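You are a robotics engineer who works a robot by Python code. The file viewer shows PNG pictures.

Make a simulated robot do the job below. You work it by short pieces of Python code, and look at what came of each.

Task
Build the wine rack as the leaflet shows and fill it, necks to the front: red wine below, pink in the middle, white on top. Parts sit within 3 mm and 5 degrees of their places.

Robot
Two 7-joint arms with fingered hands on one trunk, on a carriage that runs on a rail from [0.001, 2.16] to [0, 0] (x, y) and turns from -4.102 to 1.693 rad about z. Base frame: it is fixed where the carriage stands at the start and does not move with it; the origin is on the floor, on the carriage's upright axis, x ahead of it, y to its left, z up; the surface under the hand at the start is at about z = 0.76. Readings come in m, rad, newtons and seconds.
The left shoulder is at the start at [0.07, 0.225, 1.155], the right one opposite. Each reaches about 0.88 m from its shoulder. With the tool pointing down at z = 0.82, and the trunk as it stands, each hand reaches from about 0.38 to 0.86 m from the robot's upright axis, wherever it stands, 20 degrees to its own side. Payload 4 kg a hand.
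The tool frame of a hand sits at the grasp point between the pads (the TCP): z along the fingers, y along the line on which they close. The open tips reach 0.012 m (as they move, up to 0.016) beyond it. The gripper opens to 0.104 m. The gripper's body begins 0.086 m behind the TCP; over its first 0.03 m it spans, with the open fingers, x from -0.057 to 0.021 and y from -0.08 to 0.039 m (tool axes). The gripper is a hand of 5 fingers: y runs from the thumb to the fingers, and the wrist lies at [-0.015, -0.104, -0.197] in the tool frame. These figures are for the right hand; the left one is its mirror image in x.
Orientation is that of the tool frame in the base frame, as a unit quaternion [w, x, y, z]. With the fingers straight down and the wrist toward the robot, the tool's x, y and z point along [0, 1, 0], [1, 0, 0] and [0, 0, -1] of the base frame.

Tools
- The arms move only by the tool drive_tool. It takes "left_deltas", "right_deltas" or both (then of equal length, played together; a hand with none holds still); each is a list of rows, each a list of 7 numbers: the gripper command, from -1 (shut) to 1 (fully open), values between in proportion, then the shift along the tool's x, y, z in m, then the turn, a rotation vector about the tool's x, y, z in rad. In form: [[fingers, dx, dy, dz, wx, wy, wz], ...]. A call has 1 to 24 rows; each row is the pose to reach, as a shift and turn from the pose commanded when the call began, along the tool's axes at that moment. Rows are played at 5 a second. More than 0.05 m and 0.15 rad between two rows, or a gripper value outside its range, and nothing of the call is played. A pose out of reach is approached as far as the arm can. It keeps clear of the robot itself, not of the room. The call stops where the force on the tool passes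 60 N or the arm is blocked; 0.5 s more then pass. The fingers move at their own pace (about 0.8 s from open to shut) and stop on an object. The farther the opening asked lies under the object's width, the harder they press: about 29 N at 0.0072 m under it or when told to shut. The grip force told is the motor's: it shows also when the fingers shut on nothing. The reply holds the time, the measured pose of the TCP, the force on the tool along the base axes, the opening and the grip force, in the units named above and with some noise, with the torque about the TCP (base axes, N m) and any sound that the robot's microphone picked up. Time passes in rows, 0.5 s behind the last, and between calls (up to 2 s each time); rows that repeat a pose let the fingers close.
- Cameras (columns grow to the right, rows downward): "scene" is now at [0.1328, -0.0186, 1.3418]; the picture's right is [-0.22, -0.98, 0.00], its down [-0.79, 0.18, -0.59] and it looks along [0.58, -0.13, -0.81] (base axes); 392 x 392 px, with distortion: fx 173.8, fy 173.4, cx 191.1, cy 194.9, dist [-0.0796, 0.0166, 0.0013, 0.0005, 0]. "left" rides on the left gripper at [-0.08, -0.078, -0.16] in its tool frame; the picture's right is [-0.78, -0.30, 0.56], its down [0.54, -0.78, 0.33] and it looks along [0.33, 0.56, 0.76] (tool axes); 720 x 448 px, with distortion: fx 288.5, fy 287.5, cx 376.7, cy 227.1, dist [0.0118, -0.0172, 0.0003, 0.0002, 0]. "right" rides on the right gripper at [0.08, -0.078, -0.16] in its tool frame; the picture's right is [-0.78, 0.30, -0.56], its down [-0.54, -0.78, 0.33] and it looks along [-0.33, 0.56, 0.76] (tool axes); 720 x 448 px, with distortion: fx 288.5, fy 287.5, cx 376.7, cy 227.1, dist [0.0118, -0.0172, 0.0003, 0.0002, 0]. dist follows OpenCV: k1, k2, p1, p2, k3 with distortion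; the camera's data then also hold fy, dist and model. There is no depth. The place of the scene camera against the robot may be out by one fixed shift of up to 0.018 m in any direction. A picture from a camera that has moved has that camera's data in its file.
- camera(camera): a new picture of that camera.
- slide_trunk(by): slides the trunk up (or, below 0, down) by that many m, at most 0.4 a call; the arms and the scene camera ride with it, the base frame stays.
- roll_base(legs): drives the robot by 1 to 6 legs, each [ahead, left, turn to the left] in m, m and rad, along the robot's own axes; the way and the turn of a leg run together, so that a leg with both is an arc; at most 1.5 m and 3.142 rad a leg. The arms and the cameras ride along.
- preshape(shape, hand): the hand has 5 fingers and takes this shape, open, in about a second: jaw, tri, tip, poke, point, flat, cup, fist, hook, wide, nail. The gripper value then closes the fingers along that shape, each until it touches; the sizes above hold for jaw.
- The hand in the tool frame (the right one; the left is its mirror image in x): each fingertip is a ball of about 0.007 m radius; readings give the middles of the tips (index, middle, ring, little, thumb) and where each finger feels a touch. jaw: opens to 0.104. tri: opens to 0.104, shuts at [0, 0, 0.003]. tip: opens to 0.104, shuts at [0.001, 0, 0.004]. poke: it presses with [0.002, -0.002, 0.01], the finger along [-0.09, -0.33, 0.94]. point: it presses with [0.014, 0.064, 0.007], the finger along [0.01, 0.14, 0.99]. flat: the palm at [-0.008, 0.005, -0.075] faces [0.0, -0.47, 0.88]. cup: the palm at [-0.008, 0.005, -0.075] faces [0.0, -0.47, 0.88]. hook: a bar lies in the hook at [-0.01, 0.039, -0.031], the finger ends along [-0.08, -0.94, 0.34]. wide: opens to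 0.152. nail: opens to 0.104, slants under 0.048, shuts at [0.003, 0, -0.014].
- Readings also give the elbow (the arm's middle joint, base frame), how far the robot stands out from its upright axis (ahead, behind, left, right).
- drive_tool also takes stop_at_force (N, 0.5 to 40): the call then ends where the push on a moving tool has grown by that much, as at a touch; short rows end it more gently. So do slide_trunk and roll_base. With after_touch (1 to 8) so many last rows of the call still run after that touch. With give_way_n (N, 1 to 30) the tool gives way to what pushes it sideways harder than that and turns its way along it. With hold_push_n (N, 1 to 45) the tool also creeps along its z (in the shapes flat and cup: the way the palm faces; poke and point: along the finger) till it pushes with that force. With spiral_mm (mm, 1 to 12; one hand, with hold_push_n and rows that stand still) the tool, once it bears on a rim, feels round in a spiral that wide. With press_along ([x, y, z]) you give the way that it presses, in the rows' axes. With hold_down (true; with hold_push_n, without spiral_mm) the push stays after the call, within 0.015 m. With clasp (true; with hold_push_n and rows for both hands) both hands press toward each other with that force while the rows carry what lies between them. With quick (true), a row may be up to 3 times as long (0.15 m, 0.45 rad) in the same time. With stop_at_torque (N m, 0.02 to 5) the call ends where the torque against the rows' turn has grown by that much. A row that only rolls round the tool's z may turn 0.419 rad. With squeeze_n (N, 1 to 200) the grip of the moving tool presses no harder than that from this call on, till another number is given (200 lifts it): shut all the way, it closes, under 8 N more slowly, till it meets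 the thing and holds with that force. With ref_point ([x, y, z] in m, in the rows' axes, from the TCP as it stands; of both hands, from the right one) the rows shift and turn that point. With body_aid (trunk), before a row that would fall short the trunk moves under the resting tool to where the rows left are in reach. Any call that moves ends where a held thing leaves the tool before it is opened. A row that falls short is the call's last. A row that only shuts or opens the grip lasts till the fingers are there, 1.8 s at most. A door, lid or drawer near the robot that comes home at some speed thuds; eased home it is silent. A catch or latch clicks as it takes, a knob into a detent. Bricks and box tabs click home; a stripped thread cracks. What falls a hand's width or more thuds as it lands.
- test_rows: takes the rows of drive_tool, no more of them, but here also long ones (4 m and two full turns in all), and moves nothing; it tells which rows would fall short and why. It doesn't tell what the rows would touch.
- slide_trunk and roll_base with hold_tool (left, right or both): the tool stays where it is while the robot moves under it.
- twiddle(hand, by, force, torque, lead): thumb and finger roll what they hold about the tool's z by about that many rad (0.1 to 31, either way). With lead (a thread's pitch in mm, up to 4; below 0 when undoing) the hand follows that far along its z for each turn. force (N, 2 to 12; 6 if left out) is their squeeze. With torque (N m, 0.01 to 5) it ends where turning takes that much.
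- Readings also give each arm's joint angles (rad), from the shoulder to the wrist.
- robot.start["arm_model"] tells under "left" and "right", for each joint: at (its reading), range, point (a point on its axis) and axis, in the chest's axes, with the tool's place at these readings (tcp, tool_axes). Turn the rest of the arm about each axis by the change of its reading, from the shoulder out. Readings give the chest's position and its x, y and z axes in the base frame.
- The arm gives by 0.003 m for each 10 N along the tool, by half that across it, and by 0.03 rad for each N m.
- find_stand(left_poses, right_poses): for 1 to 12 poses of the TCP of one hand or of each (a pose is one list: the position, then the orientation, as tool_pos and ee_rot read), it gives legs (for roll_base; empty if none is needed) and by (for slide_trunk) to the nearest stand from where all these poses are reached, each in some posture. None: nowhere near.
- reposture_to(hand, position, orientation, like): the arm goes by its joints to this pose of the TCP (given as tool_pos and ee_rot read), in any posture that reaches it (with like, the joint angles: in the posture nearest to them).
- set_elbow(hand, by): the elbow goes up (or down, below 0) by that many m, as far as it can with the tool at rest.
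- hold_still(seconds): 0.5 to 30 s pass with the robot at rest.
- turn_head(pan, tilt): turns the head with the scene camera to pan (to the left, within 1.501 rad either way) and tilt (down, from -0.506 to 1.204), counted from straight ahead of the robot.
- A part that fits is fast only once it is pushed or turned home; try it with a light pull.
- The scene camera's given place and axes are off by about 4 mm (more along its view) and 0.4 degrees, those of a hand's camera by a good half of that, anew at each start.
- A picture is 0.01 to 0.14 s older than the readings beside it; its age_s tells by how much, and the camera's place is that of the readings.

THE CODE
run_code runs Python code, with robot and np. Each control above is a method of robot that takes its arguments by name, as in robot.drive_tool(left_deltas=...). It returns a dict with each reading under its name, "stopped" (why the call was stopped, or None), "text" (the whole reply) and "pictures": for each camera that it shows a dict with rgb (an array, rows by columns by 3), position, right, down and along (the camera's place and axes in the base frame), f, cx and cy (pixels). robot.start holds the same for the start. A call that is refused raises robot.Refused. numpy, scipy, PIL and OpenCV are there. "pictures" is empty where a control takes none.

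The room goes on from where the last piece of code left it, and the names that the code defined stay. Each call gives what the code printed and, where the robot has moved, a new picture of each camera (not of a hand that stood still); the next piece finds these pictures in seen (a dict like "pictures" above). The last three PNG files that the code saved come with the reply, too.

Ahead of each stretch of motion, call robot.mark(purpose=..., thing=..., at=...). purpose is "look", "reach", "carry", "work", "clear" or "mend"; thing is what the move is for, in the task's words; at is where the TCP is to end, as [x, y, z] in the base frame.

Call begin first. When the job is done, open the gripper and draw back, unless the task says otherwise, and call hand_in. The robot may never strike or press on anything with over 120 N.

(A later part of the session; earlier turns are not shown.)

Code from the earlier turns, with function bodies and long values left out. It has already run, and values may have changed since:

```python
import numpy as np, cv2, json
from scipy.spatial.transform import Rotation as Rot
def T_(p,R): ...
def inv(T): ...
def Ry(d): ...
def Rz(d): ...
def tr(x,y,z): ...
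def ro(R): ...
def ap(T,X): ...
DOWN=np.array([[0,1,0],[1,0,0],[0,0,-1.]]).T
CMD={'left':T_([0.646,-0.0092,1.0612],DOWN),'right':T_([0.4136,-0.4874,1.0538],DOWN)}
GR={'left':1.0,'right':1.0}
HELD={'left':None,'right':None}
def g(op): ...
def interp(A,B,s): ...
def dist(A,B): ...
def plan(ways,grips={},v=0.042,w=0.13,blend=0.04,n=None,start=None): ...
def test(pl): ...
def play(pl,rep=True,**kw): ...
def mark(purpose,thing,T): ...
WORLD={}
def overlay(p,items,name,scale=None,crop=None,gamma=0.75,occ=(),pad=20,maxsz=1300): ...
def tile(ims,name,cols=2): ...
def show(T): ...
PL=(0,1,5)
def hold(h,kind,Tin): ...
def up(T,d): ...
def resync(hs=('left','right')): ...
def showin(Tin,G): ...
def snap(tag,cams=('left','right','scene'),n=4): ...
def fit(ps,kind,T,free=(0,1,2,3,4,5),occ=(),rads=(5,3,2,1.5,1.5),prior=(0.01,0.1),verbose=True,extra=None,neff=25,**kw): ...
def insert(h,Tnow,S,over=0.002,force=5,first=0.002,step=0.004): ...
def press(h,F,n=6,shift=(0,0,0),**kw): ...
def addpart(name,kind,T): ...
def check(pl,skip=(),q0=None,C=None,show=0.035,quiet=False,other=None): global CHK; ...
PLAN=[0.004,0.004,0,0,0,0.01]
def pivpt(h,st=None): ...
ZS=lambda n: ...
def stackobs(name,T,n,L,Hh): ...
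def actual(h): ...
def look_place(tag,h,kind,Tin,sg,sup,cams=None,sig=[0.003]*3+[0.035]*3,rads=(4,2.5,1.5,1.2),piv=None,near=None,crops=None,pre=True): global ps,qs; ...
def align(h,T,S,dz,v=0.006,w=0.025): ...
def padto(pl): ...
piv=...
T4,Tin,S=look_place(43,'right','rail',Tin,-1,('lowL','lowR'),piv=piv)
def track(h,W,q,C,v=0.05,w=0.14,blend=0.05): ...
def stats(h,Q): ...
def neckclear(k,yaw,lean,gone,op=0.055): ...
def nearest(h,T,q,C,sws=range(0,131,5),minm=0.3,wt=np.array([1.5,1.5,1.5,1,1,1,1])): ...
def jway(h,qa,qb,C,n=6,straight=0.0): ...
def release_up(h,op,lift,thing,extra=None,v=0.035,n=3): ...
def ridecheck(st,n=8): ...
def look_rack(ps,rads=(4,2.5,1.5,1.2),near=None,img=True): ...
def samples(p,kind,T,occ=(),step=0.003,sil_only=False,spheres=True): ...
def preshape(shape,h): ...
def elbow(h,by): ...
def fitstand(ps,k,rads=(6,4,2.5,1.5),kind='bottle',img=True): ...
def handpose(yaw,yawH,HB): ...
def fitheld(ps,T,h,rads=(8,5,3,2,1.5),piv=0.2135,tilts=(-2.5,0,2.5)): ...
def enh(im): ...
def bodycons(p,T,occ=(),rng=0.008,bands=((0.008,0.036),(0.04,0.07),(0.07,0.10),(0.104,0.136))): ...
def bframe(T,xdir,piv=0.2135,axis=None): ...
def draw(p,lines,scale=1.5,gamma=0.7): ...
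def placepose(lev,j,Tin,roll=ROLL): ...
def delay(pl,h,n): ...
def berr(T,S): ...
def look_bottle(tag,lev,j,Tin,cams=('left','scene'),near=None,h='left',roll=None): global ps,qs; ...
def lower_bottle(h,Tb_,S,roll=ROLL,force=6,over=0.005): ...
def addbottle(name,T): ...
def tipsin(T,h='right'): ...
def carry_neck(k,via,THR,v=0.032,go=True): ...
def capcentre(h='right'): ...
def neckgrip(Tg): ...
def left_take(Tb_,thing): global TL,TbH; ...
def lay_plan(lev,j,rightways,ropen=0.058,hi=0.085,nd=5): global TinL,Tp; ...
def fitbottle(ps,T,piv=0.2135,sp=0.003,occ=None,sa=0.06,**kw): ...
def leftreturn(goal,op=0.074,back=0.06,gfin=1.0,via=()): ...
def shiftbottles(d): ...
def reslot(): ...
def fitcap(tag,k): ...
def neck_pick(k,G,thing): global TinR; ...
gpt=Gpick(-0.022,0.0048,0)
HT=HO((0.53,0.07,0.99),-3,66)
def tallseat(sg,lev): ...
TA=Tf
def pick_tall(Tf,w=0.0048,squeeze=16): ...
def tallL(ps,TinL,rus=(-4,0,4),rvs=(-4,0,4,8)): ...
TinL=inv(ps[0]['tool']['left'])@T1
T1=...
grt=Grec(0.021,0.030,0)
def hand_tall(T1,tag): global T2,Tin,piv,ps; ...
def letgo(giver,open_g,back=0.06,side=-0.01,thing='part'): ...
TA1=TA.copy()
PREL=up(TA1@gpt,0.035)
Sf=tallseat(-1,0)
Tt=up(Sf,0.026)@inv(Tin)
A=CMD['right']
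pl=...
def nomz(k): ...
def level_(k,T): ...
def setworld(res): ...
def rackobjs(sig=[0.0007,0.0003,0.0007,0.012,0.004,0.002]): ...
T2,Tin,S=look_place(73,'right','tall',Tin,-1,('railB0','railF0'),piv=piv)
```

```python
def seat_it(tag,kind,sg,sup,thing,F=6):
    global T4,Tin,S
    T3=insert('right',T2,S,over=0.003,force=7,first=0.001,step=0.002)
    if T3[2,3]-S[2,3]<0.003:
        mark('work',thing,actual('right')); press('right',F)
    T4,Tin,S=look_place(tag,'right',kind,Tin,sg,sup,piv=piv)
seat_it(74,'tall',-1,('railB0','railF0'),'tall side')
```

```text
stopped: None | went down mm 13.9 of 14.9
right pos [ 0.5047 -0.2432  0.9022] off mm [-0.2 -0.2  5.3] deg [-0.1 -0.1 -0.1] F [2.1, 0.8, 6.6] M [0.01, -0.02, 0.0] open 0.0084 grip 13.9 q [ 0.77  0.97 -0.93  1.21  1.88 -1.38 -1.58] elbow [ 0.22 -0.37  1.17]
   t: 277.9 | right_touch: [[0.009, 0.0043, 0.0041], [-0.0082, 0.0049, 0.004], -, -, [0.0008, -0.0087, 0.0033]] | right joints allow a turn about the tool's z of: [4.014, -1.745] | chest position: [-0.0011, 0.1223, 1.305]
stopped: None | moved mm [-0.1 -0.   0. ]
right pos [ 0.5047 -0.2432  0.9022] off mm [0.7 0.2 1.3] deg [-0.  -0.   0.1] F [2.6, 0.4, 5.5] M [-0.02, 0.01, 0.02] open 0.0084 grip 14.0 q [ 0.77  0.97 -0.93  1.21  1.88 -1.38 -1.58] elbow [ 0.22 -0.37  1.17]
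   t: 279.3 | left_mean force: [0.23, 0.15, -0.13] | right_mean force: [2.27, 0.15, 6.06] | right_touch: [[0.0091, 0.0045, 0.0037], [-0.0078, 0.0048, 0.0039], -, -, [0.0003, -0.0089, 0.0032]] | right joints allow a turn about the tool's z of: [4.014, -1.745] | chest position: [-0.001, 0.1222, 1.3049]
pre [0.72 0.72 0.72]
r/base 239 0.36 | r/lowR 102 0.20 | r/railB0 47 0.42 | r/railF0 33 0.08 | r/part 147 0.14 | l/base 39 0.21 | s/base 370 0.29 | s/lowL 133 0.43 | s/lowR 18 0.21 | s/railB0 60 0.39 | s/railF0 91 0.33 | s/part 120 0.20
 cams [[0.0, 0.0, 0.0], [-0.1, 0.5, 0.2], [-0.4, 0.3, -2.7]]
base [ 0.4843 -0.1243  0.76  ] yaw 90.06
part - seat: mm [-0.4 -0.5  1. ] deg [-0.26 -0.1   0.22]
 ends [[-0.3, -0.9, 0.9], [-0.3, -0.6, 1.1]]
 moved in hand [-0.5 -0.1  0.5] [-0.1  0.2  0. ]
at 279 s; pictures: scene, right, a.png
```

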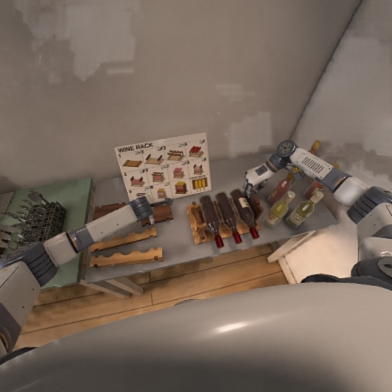

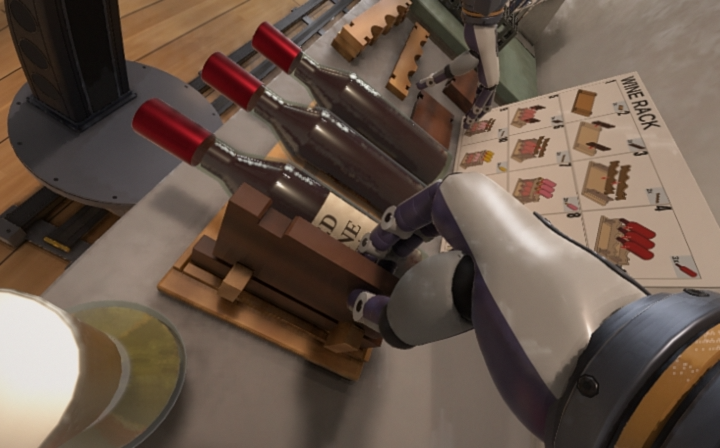

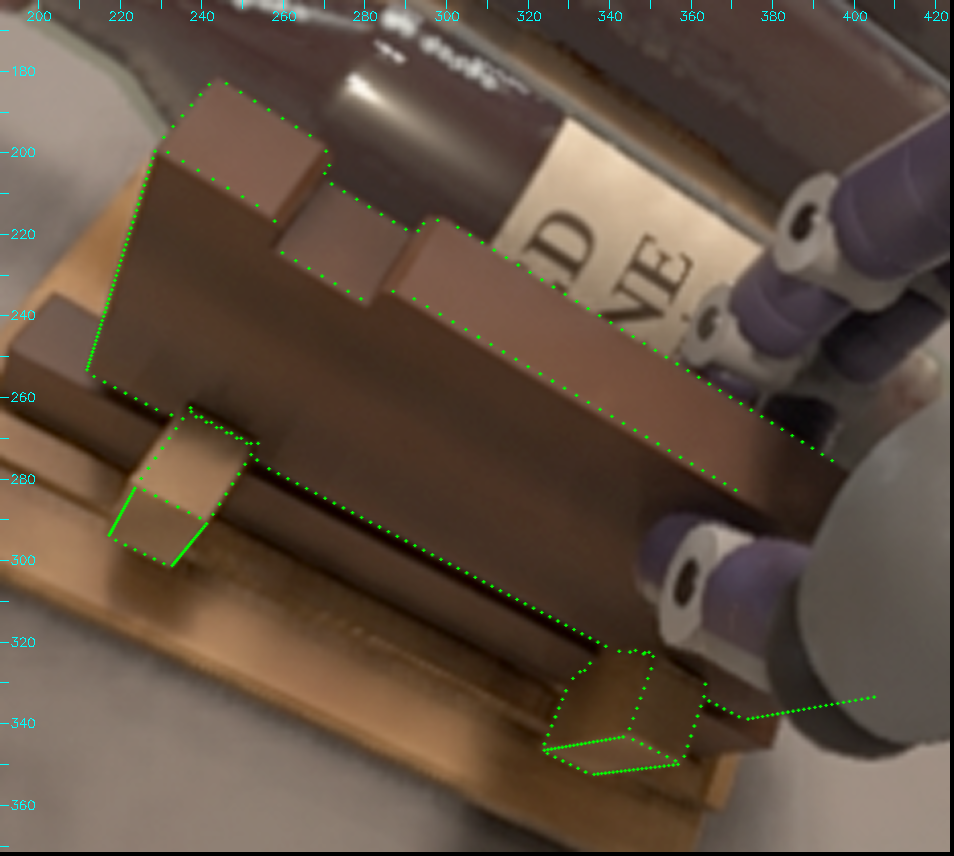

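```python
addpart('tallR0','tall',level_('tallR0',interp(T4,S,0.5)))
WAITR=HT@grt@tr(0,0,-0.075)
pl=release_up('right',0.032,0.06,'',extra=[WAITR],v=0.038); pl['right']=[(T,gr if i<6 else g(0.04)) for i,(T,gr) in enumerate(pl['right'])]; check(pl)
if test(pl):
    mark('clear','tall side',WAITR); play(pl)
    ps=snap(75,('left','right','scene'))
    Tf=fit(ps,'talltop',TA1,free=PL,rads=(8,5,3,2,1.5,1.2),prior=(0.006,0.05)); print(show(Tf))
    tile([overlay(p,[('talltop',Tf)],None,maxsz=600) for p in ps[:2]]+[overlay(ps[1],[WORLD['tallR0']],None,maxsz=400,occ=list(WORLD.values())) if len(samples(ps[1],'tall',WORLD['tallR0'][1])[0]) else np.zeros((10,10,3),np.uint8)],'a.png',cols=3)
```

```text
rows 20 self (0.118, 'cam', 'thumb.0', 19)
  right margin 0.28 err 0.0002 0.001 q [ 1.31  0.41 -1.18  1.52  1.1  -1.73  1.03] sw 69 elbow [ 0.38 -0.22  1.23]
  near: [('r', 'tallR0', 0.007, 'thumb.0', 0), ('r', 's0R', 0.009, 'finger1.0', 0)]
  test: every row is in reach
right pos [0.5696 0.0486 1.0838] off mm [-1.9  1.8 -2.1] deg [0.1 0.3 0.2] F [0.3, 1.0, 0.2] M [0.01, -0.03, -0.03] open 0.0379 grip 0.0 q [ 1.29  0.4  -1.15  1.52  1.09 -1.74  1.03] elbow [ 0.38 -0.22  1.22]
   t: 285.1 | right joints allow a turn about the tool's z of: [1.745, -2.094] | chest position: [-0.0006, 0.1211, 1.3041]
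 fit talltop n [94, 85, 72] med 0.35 moved [-2.1 -0.7 -1.3] sd [0.07 0.07 0.08]
[0.5736 0.1818 0.7665] yaw 3.45
at 285 s; pictures: scene, right, a.png
```

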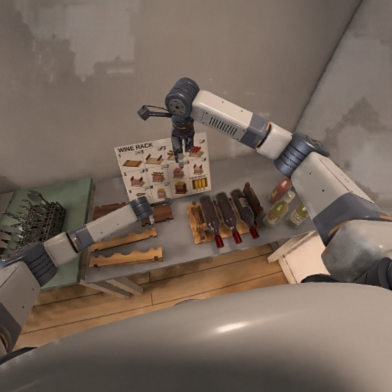

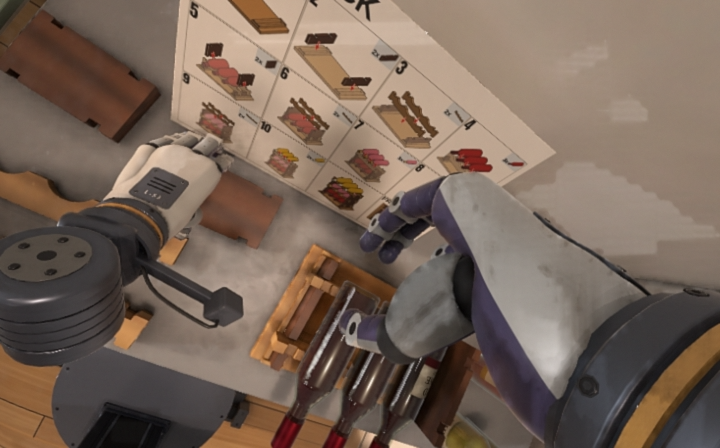

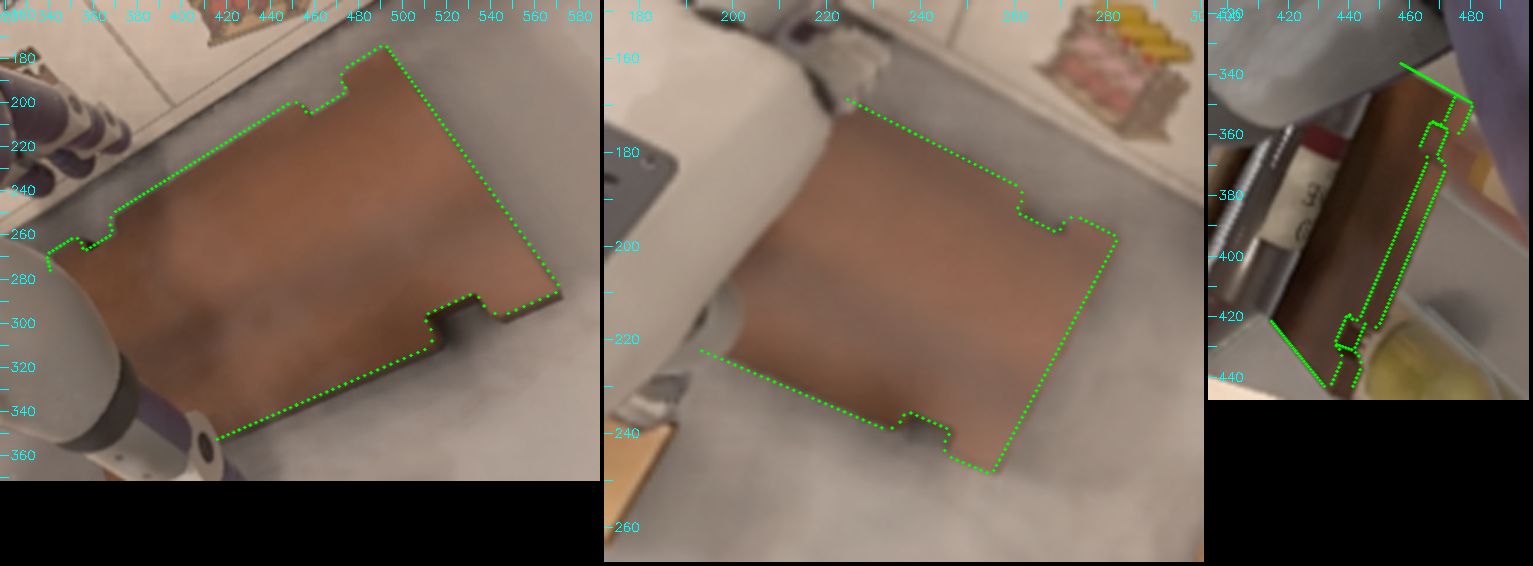

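```python
TA1=Tf
def fetch_tall(Tf,name,nleft,w,tag,HT):
    global TinL,T1,ps
    if not pick_tall(Tf,w=w): return False
    TinL=inv(actual('left'))@Tf; showin(TinL,gpt); hold('left','tall',TinL); stackobs(name,Tf,nleft,0.075,0.045); resync(('left',))
    A=CMD['left']; HL=HT@inv(TinL)
    pl=plan({'left':[tr(-0.012,0,0.085)@A,HL]},v=0.035,w=0.12,blend=0.04); pl['left']=[(up(A,0.002),-1)]+[(T,gr) for T,gr in pl['left'] if dist(T,A)[0]>0.004]; check(pl,skip=(name,'table'))
    if not(test(pl) and CHK['self_'][0]>0.012): return False
    mark('carry','tall side',HL)
    if not play(pl): return False
    ps=snap(tag); T1=tallL(ps,TinL); return True
print(fetch_tall(TA1,'TA',0,0.0058,76,HT))
```

```text
tips [ 0.0578  0.0597  0.0601  0.0565 -0.0605] [ 0.0027  0.0036  0.0006 -0.019   0.0004]
off [-0.7  2.4 -1.1] None
left pos [0.5748 0.2036 0.7733] off mm [ 0.1  0.3 -0.1] deg [ 0.   0.1 -0. ] F [-0.5, -0.8, 0.6] M [0.01, 0.09, 0.01] open 0.0888 grip 16.0 q [ 0.77  0.4  -1.4   1.37  0.21 -1.04  1.34] elbow [0.3  0.46 1.08]
   t: 288.2 | left_mean force: [-0.43, 0.07, 0.44] | left_touch: [[-0.0058, 0.0453, 0.004], [0.0114, 0.0449, 0.004], -, -, [0.0, -0.0451, -0.0002]] | right_mean force: [-0.07, -0.05, 0.03] | left joints allow a turn about the tool's z of: [0.873, -1.571] | chest position: [-0.0008, 0.1211, 1.3041]
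[[-0.0061, 0.0494, 0.0036], [0.0108, 0.05, 0.0047], [0.028, 0.0438, 0.0003], [0.0433, 0.056, -0.0198], [0.0, -0.051, 0.004]]
in hand: part moved (u,v,w) mm [-0.4 -2.2 -2.3] deg [ 0.1  0.  -0.1]
rows 15 self (0.038, 'finger0.1', 'thumb.0', 14)
  left margin 0.46 err 0.0001 0.000 q [ 0.72  0.31 -1.68  1.73 -1.11 -1.55  1.77] sw 62 elbow [0.29 0.43 1.05]
  near: [('l', 'RB', 0.004, 'thumb.0', 0), ('l', 'leaf', 0.015, 'finger0.0', 0)]
  test: every row is in reach
left pos [0.5246 0.0916 0.9952] off mm [-0.9 -0.2  0.3] deg [ 0.1 -0.2 -0.2] F [-0.3, 0.4, -1.6] M [0.0, 0.02, -0.01] open 0.0876 grip 15.6 q [ 0.71  0.31 -1.68  1.73 -1.12 -1.54  1.77] elbow [0.29 0.43 1.05]
   t: 291.6 | left_touch: [[-0.0061, 0.0441, 0.0037], [0.0108, 0.0441, 0.0039], -, -, [-0.0002, -0.0461, -0.0003]] | left joints allow a turn about the tool's z of: [3.142, -1.571] | chest position: [0.001, 0.1216, 1.3046]
scores [np.float64(0.47), np.float64(0.42), np.float64(0.42), np.float64(0.42), np.float64(0.41), np.float64(0.41)]
 fit tall n [130, 76] med 0.26 moved [-0.1 -0.   0.   0.1 -0.1  0.2] sd [0.06 0.06 0.08 0.15 0.11 0.07]
in hand: part moved (u,v,w) mm [-2.1 -2.2 -2.8] deg [ 0.1  2.5 -0.6]
True
at 292 s; pictures: scene, left, a.png
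```

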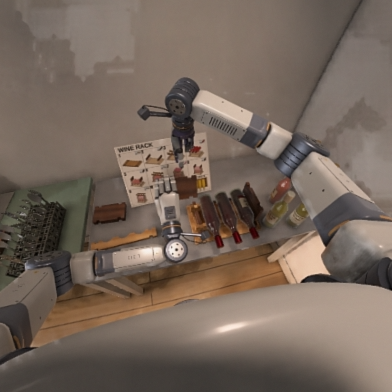

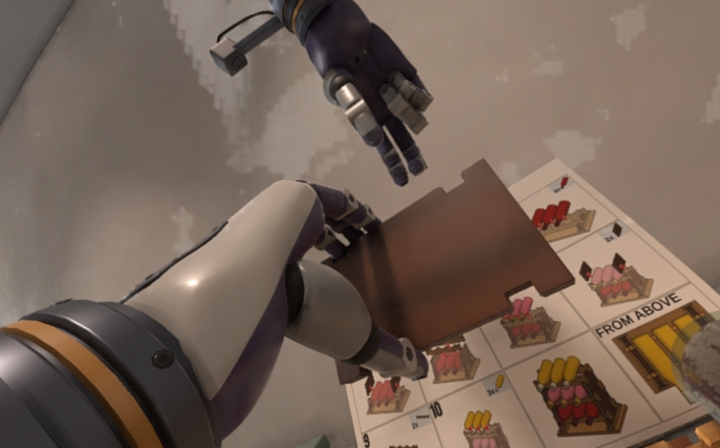

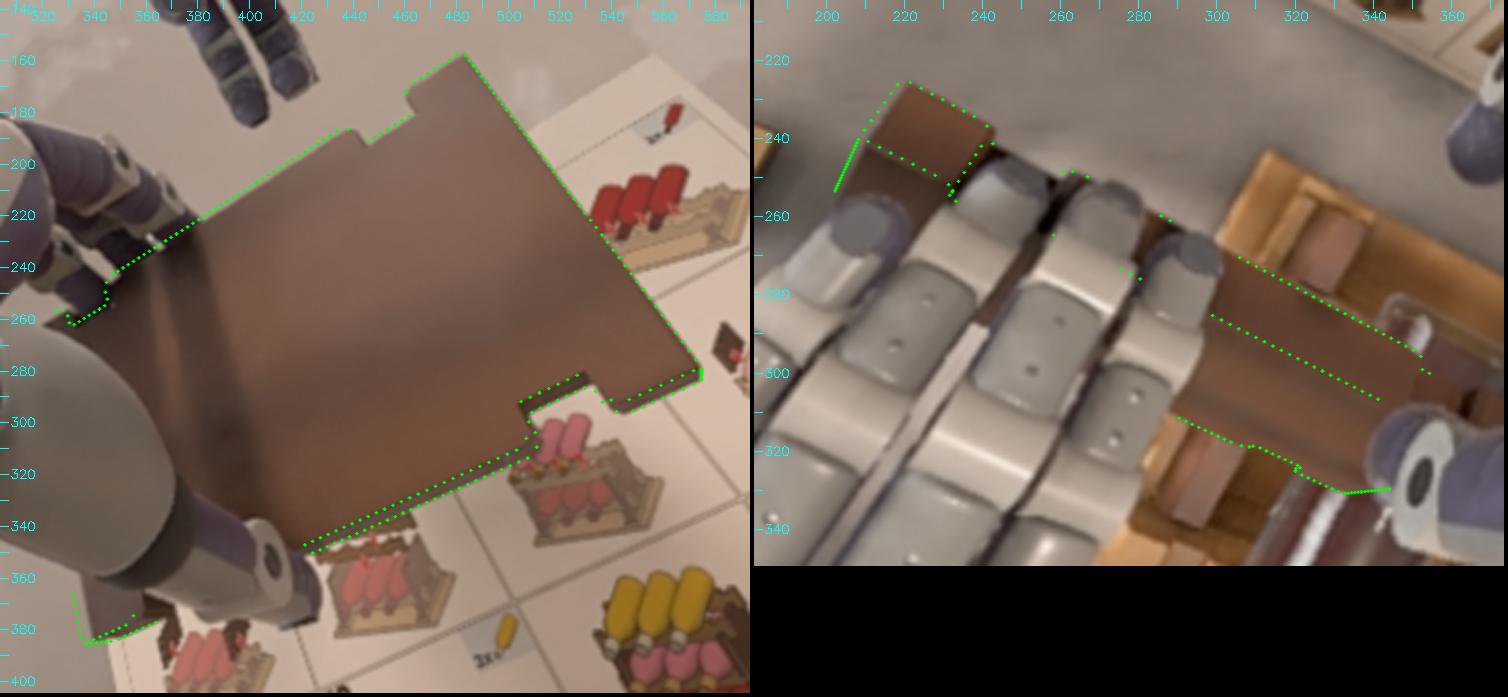

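```python
if hand_tall(T1,77):
    VIEWL=T_([0.45,0.23,0.92],Rz(-52)@Ry(-35)@DOWN)
    resync(); Sf=tallseat(1,0); Tt=up(Sf,0.027)@inv(Tin); A=CMD['right']
    plr=delay(plan({'right':[up(Tt,0.075),Tt]},v=0.03,w=0.125,blend=0.04),'right',3); pll=plan({'left':[tr(-0.01,0.06,-0.005)@CMD['left'],VIEWL]},v=0.035,blend=0.04)
    pl=padto({**plr,**pll}); check(pl); ok=test(pl) and CHK['self_'][0]>0.015
```

```text
rows 6 self (0.012, 'held', 'finger0.0', 3)
  right margin 0.27 err 0.0001 0.000 q [ 1.15  0.46 -1.2   1.65  1.01 -1.63  1.07] sw 68 elbow [ 0.36 -0.24  1.18]
  near: []
  test: every row is in reach
taker off [-0.9  2.7  0.6]
right pos [0.5437 0.0469 1.0165] off mm [ 2.3 -2.  -0.3] deg [ 0.1  0.1 -0.2] F [0.4, 0.9, 0.8] M [0.0, 0.0, -0.06] open 0.005 grip 13.9 q [ 1.15  0.46 -1.2   1.64  1.01 -1.62  1.07] elbow [ 0.36 -0.24  1.19]
   t: 294.7 | left_mean force: [-0.51, 0.1, -1.24] | left_touch: [[-0.0065, 0.0431, 0.0046], [0.0109, 0.0431, 0.0038], -, -, [0.0001, -0.0471, 0.0015]] | right_mean force: [0.1, -0.1, -0.16] | right_touch: [[0.0083, 0.0051, 0.0049], [-0.0081, 0.0049, 0.0034], -, -, [-0.0007, -0.0089, 0.003]] | right joints allow a turn about the tool's z of: [1.92, -2.269] | chest position: [-0.0001, 0.122, 1.3051]
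left pos [0.4809 0.1056 1.015 ] off mm [ 1.2 -0.2 -0.1] deg [ 0.  -0.  -0.2] F [-0.5, -0.3, 0.5] M [0.02, 0.0, -0.02] open 0.099 grip 0.1 q [ 0.68  0.37 -1.71  1.9  -1.16 -1.62  1.68] elbow [0.27 0.45 1.05]
   t: 301.5 | right_touch: [[0.0096, 0.0052, 0.0053], [-0.0085, 0.0048, 0.0041], -, -, [0.0011, -0.0084, 0.0032]] | left joints allow a turn about the tool's z of: [2.967, -1.745] | chest position: [0.0001, 0.122, 1.3046]
scores [np.float64(0.6), np.float64(0.6), np.float64(0.6), np.float64(0.6), np.float64(0.6), np.float64(0.6)]
 fit tall n [155, 167] med 0.29 moved [ 0.  0.  0.  0.  0. -0.] sd [0.07 0.08 0.07 0.09 0.09 0.08]
in hand: part moved (u,v,w) mm [ 0.6 -2.5  0.3] deg [-0.9 -3.   3.7]
[0.0175 0.0273 0.0006]
rows 21 self (0.035, 'finger0.0', 'held', 5)
  right margin 0.39 err 0.0001 0.000 q [ 0.89  0.69 -1.11  1.53  1.65 -1.2  -1.  ] sw 70 elbow [ 0.29 -0.31  1.14]
  left margin 0.39 err 0.0001 0.000 q [ 1.06  1.06 -1.93  1.99 -1.39 -0.37  2.43] sw 108 elbow [0.23 0.63 1.21]
  near: [('r', 's0L', 0.007, 'held', 20), ('r', 'railB0', 0.009, 'held', 20), ('r', 'railF0', 0.009, 'held', 20)]
  test: every row is in reach
at 301 s; pictures: scene, right, left, a.png
```

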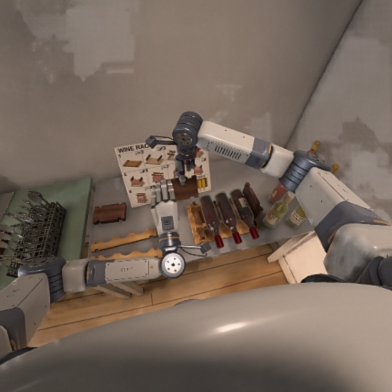

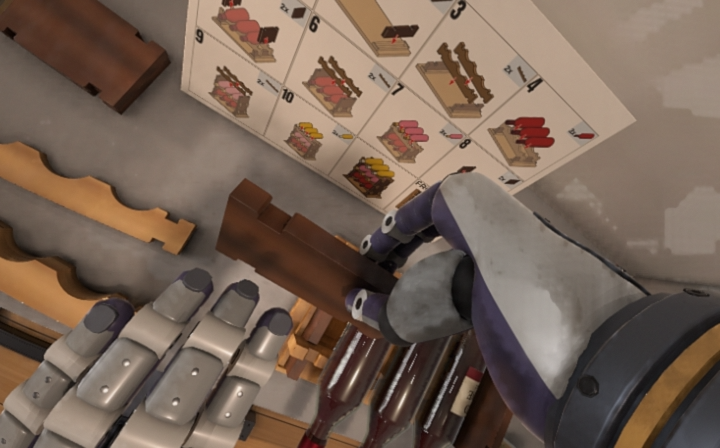

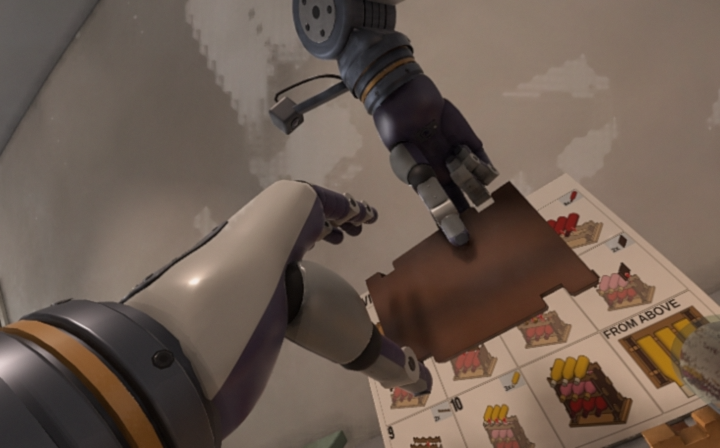

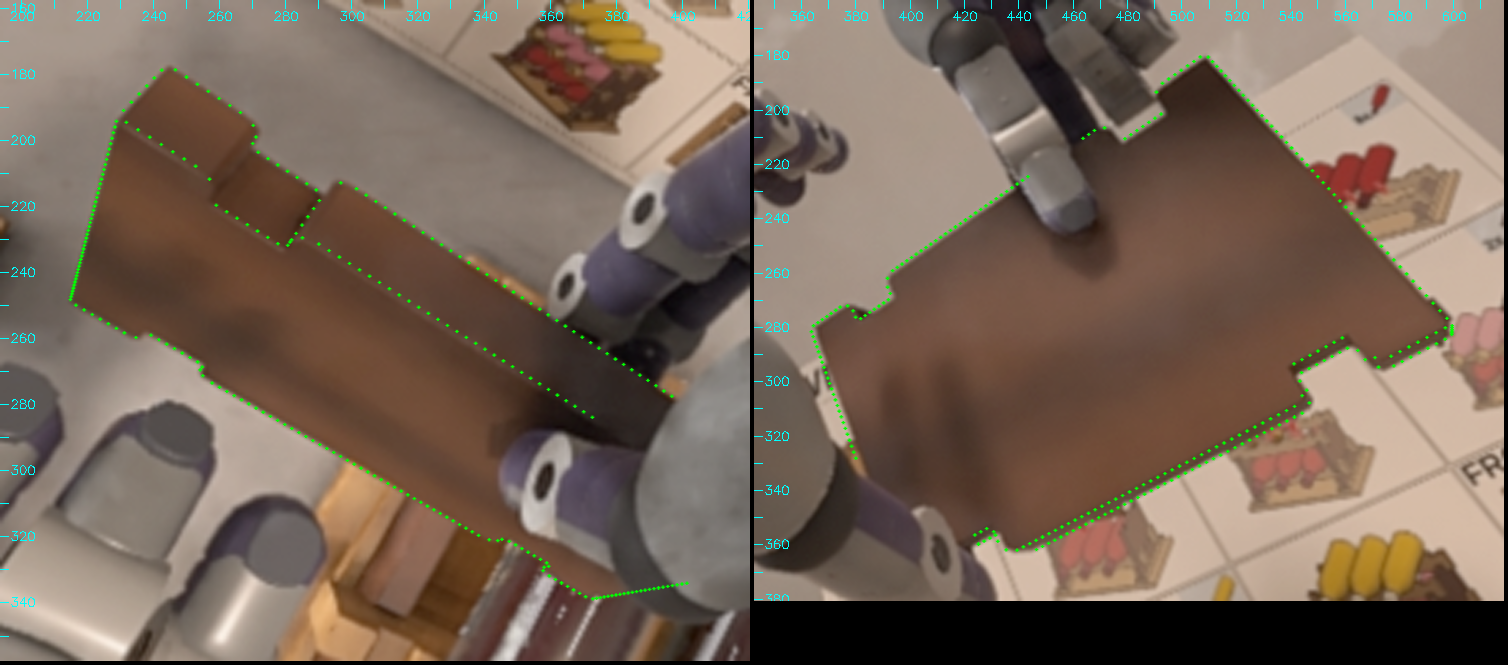

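```python
def letgo(giver,open_g,back=0.06,side=-0.01,thing='part'):
    HELD[giver]=None; A=CMD[giver]; Tb1=A@tr(side,0,-back); mark('clear',thing,Tb1)
    pl={giver:[(A,g(min(open_g,0.097)))]*2}; GR[giver]=g(open_g); pl[giver]+=plan({giver:Tb1},v=0.03)[giver]
    return play(pl)
if ok:
    mark('carry','tall side',Tt); play(pl)
    T2,Tin,S=look_place(78,'right','tall',Tin,1,('railB0','railF0'),piv=piv)
```

```text
right pos [ 0.5054 -0.0028  0.9272] off mm [-0.9  1.4 -0.1] deg [0.  0.1 0.4] F [0.4, 0.4, 0.0] M [-0.01, -0.01, -0.01] open 0.0039 grip 14.3 q [ 0.89  0.69 -1.1   1.53  1.65 -1.2  -1.  ] elbow [ 0.29 -0.31  1.14]
left pos [0.4483 0.2303 0.92  ] off mm [-1.7  0.3  0. ] deg [ 0.1 -0.1  0.4] F [0.3, 0.0, 0.6] M [-0.01, -0.01, 0.0] open 0.099 grip 0.1 q [ 1.04  1.06 -1.93  2.   -1.38 -0.38  2.41] elbow [0.22 0.63 1.21]
   t: 306.2 | right_touch: [[0.0091, 0.005, 0.0041], [-0.0089, 0.0052, 0.0041], -, -, [0.0004, -0.0088, 0.0037]] | left joints allow a turn about the tool's z of: [0.873, -2.967] | right joints allow a turn about the tool's z of: [2.443, -2.269] | chest position: [0.0003, 0.1211, 1.3054]
pre [0.29 0.7  0.7 ]
r/base 30 0.24 | r/lowL 18 0.09 | r/railB0 14 0.31 | r/railF0 7 0.14 | r/part 120 0.12 | l/base 376 0.51 | l/lowL 119 0.15 | l/railB0 85 0.33 | l/railF0 90 0.39 | l/tallR0 133 0.35 | l/part 197 0.21 | s/base 365 0.34 | s/lowL 69 0.24 | s/lowR 15 0.18 | s/railB0 47 0.51 | s/railF0 76 0.30 | s/tallR0 167 0.16 | s/part 167 0.28
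 cams [[0.0, 0.0, 0.0], [0.5, 1.1, -1.7], [-0.4, -0.5, -2.9]]
base [ 0.4857 -0.1247  0.76  ] yaw 90.08
part - seat: mm [-0.6 -2.  26.9] deg [-0.44  0.06  5.95]
 ends [[-0.4, -7.5, 27.0], [-0.8, 2.8, 26.9]]
 moved in hand [ 2.3 -0.   3. ] [-0.5  5.5  0. ]
at 306 s; pictures: scene, right, left, a.png
```

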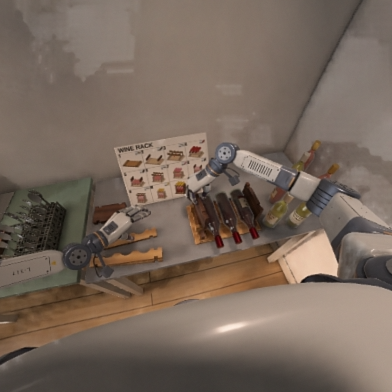

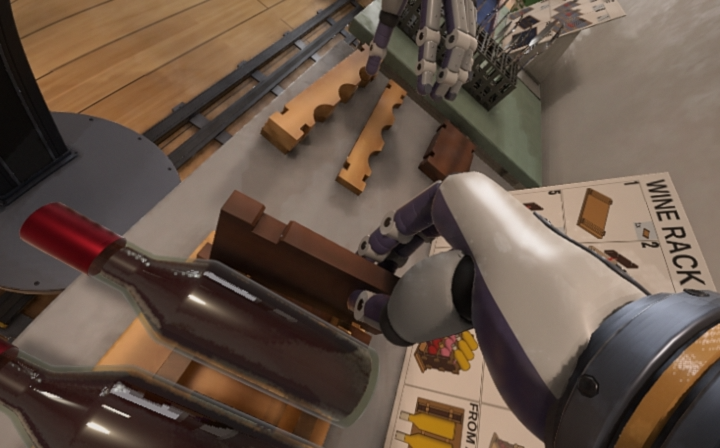

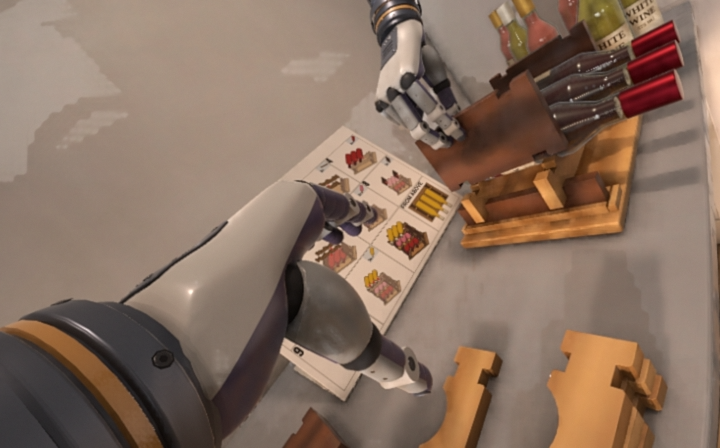

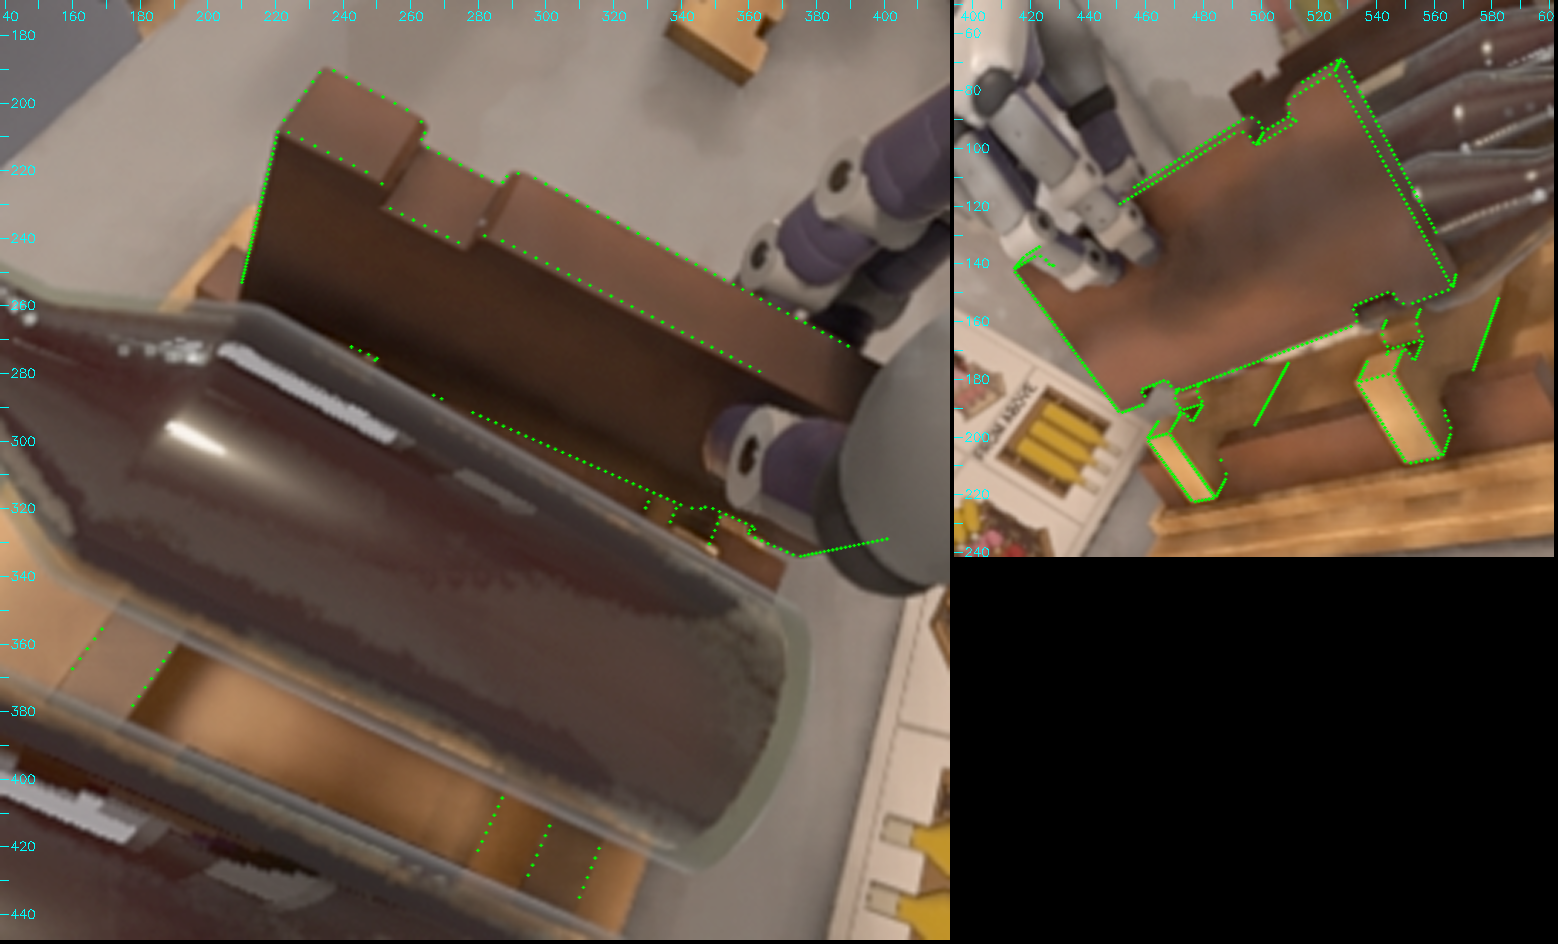

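```python
piv=ap(inv(T2),ap(ps[0]['tool']['right'],pivpt('right')))
align('right',T2,S,0.015)
T2,Tin,S=look_place(79,'right','tall',Tin,1,('railB0','railF0'),piv=piv)
```

```text
right pos [ 0.506  -0.0047  0.9185] off mm [-0.8 -0.7  3.1] deg [-0.1 -0.2 -0.2] F [-0.3, 0.3, -1.1] M [0.04, 0.01, 0.02] open 0.0046 grip 14.7 q [ 0.85  0.71 -1.09  1.56  1.6  -1.12 -0.91] elbow [ 0.28 -0.31  1.13]
   t: 308.0 | right_touch: [[0.0097, 0.0035, 0.0048], [-0.0087, 0.0048, 0.0044], -, -, [0.0002, -0.0094, 0.0024]] | right joints allow a turn about the tool's z of: [3.316, -2.443] | chest position: [0.0001, 0.121, 1.3053]
pre [0.65 0.69 0.69]
r/base 29 0.11 | r/lowL 7 0.07 | r/railB0 11 0.22 | r/railF0 9 0.09 | r/part 101 0.15 | l/base 371 0.50 | l/lowL 118 0.12 | l/railB0 75 0.31 | l/railF0 86 0.27 | l/tallR0 141 0.31 | l/part 209 0.25 | s/base 343 0.31 | s/lowL 67 0.42 | s/lowR 14 0.12 | s/railB0 49 0.44 | s/railF0 58 0.44 | s/tallR0 170 0.17 | s/part 195 0.32
 cams [[0.0, 0.0, 0.0], [0.9, 1.5, -0.6], [-0.4, -0.1, -2.6]]
base [ 0.4851 -0.125   0.76  ] yaw 89.93
part - seat: mm [-1.  -1.2 16.1] deg [-1.35 -0.27  0.16]
 ends [[-0.7, -2.4, 15.8], [-0.7, -2.2, 16.3]]
 moved in hand [-0.6  0.   1.3] [-1.3  0.5  0.1]
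at 308 s; pictures: scene, right, a.png
```

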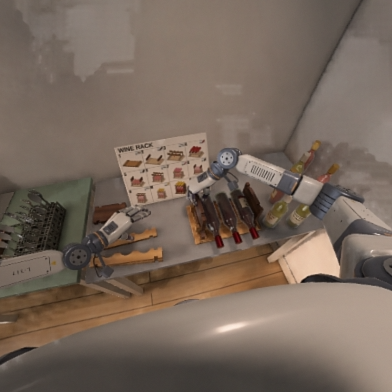

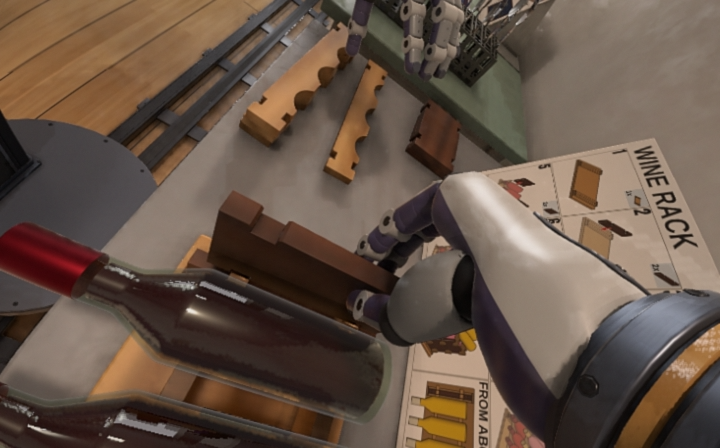

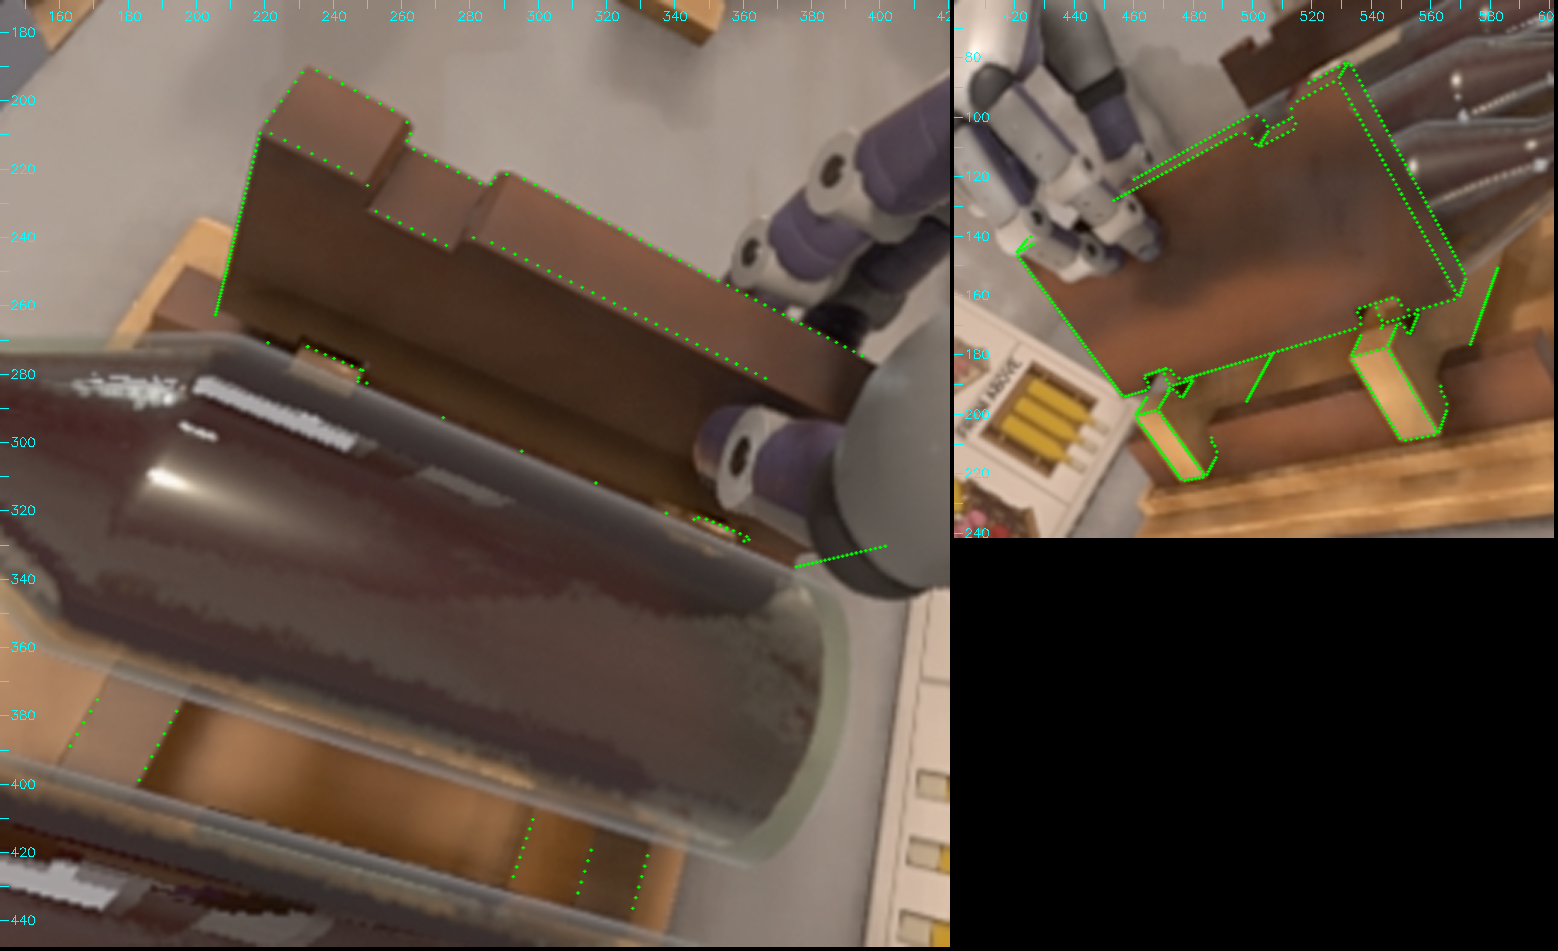

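```python
seat_it(80,'tall',1,('railB0','railF0'),'tall side')
```

```text
stopped: stopped in row 10 (right hand): the force on the tool changed by as much as was asked; the commanded pose now lies on the row's line, as far along as the tool got | went down mm 8.2 of 16.1
right pos [ 0.5059 -0.0048  0.9094] off mm [-0.7 -0.1  1.2] deg [-0. -0. -0.] F [-2.0, 0.4, 1.5] M [0.0, 0.02, 0.03] open 0.0051 grip 13.6 q [ 0.83  0.7  -1.08  1.53  1.62 -1.11 -0.95] elbow [ 0.27 -0.31  1.13]
   t: 310.5 | right_touch: [[0.0083, 0.0046, 0.0054], [-0.009, 0.0052, 0.0029], -, -, [-0.0001, -0.0084, 0.0035]] | right joints allow a turn about the tool's z of: [2.443, -2.269] | chest position: [-0.0004, 0.1206, 1.306] | stopped in row 10 (right hand): the force on the tool changed by as much as was asked; the commanded pose now lies on the row's line, as far along as the tool got
pre [0.65 0.71 0.71]
r/base 26 0.27 | r/lowL 7 0.07 | r/railB0 11 0.25 | r/railF0 6 0.13 | r/part 97 0.13 | l/base 376 0.46 | l/lowL 120 0.12 | l/railB0 67 0.35 | l/railF0 78 0.29 | l/tallR0 133 0.31 | l/part 185 0.20 | s/base 361 0.30 | s/lowL 71 0.66 | s/lowR 12 0.09 | s/railB0 47 0.45 | s/railF0 73 0.31 | s/tallR0 153 0.14 | s/part 188 0.29
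 cams [[0.0, 0.0, 0.0], [1.1, -0.5, -1.6], [-0.4, -0.2, -2.5]]
base [ 0.4854 -0.1249  0.76  ] yaw 90.09
part - seat: mm [ 0.1 -0.1  8.2] deg [-1.32 -0.36 -1.24]
 ends [[0.4, -0.0, 7.9], [0.4, -2.2, 8.5]]
 moved in hand [ 1.   0.3 -0.8] [-1.1 -1.5  0.3]
at 310 s; pictures: scene, right, a.png
```

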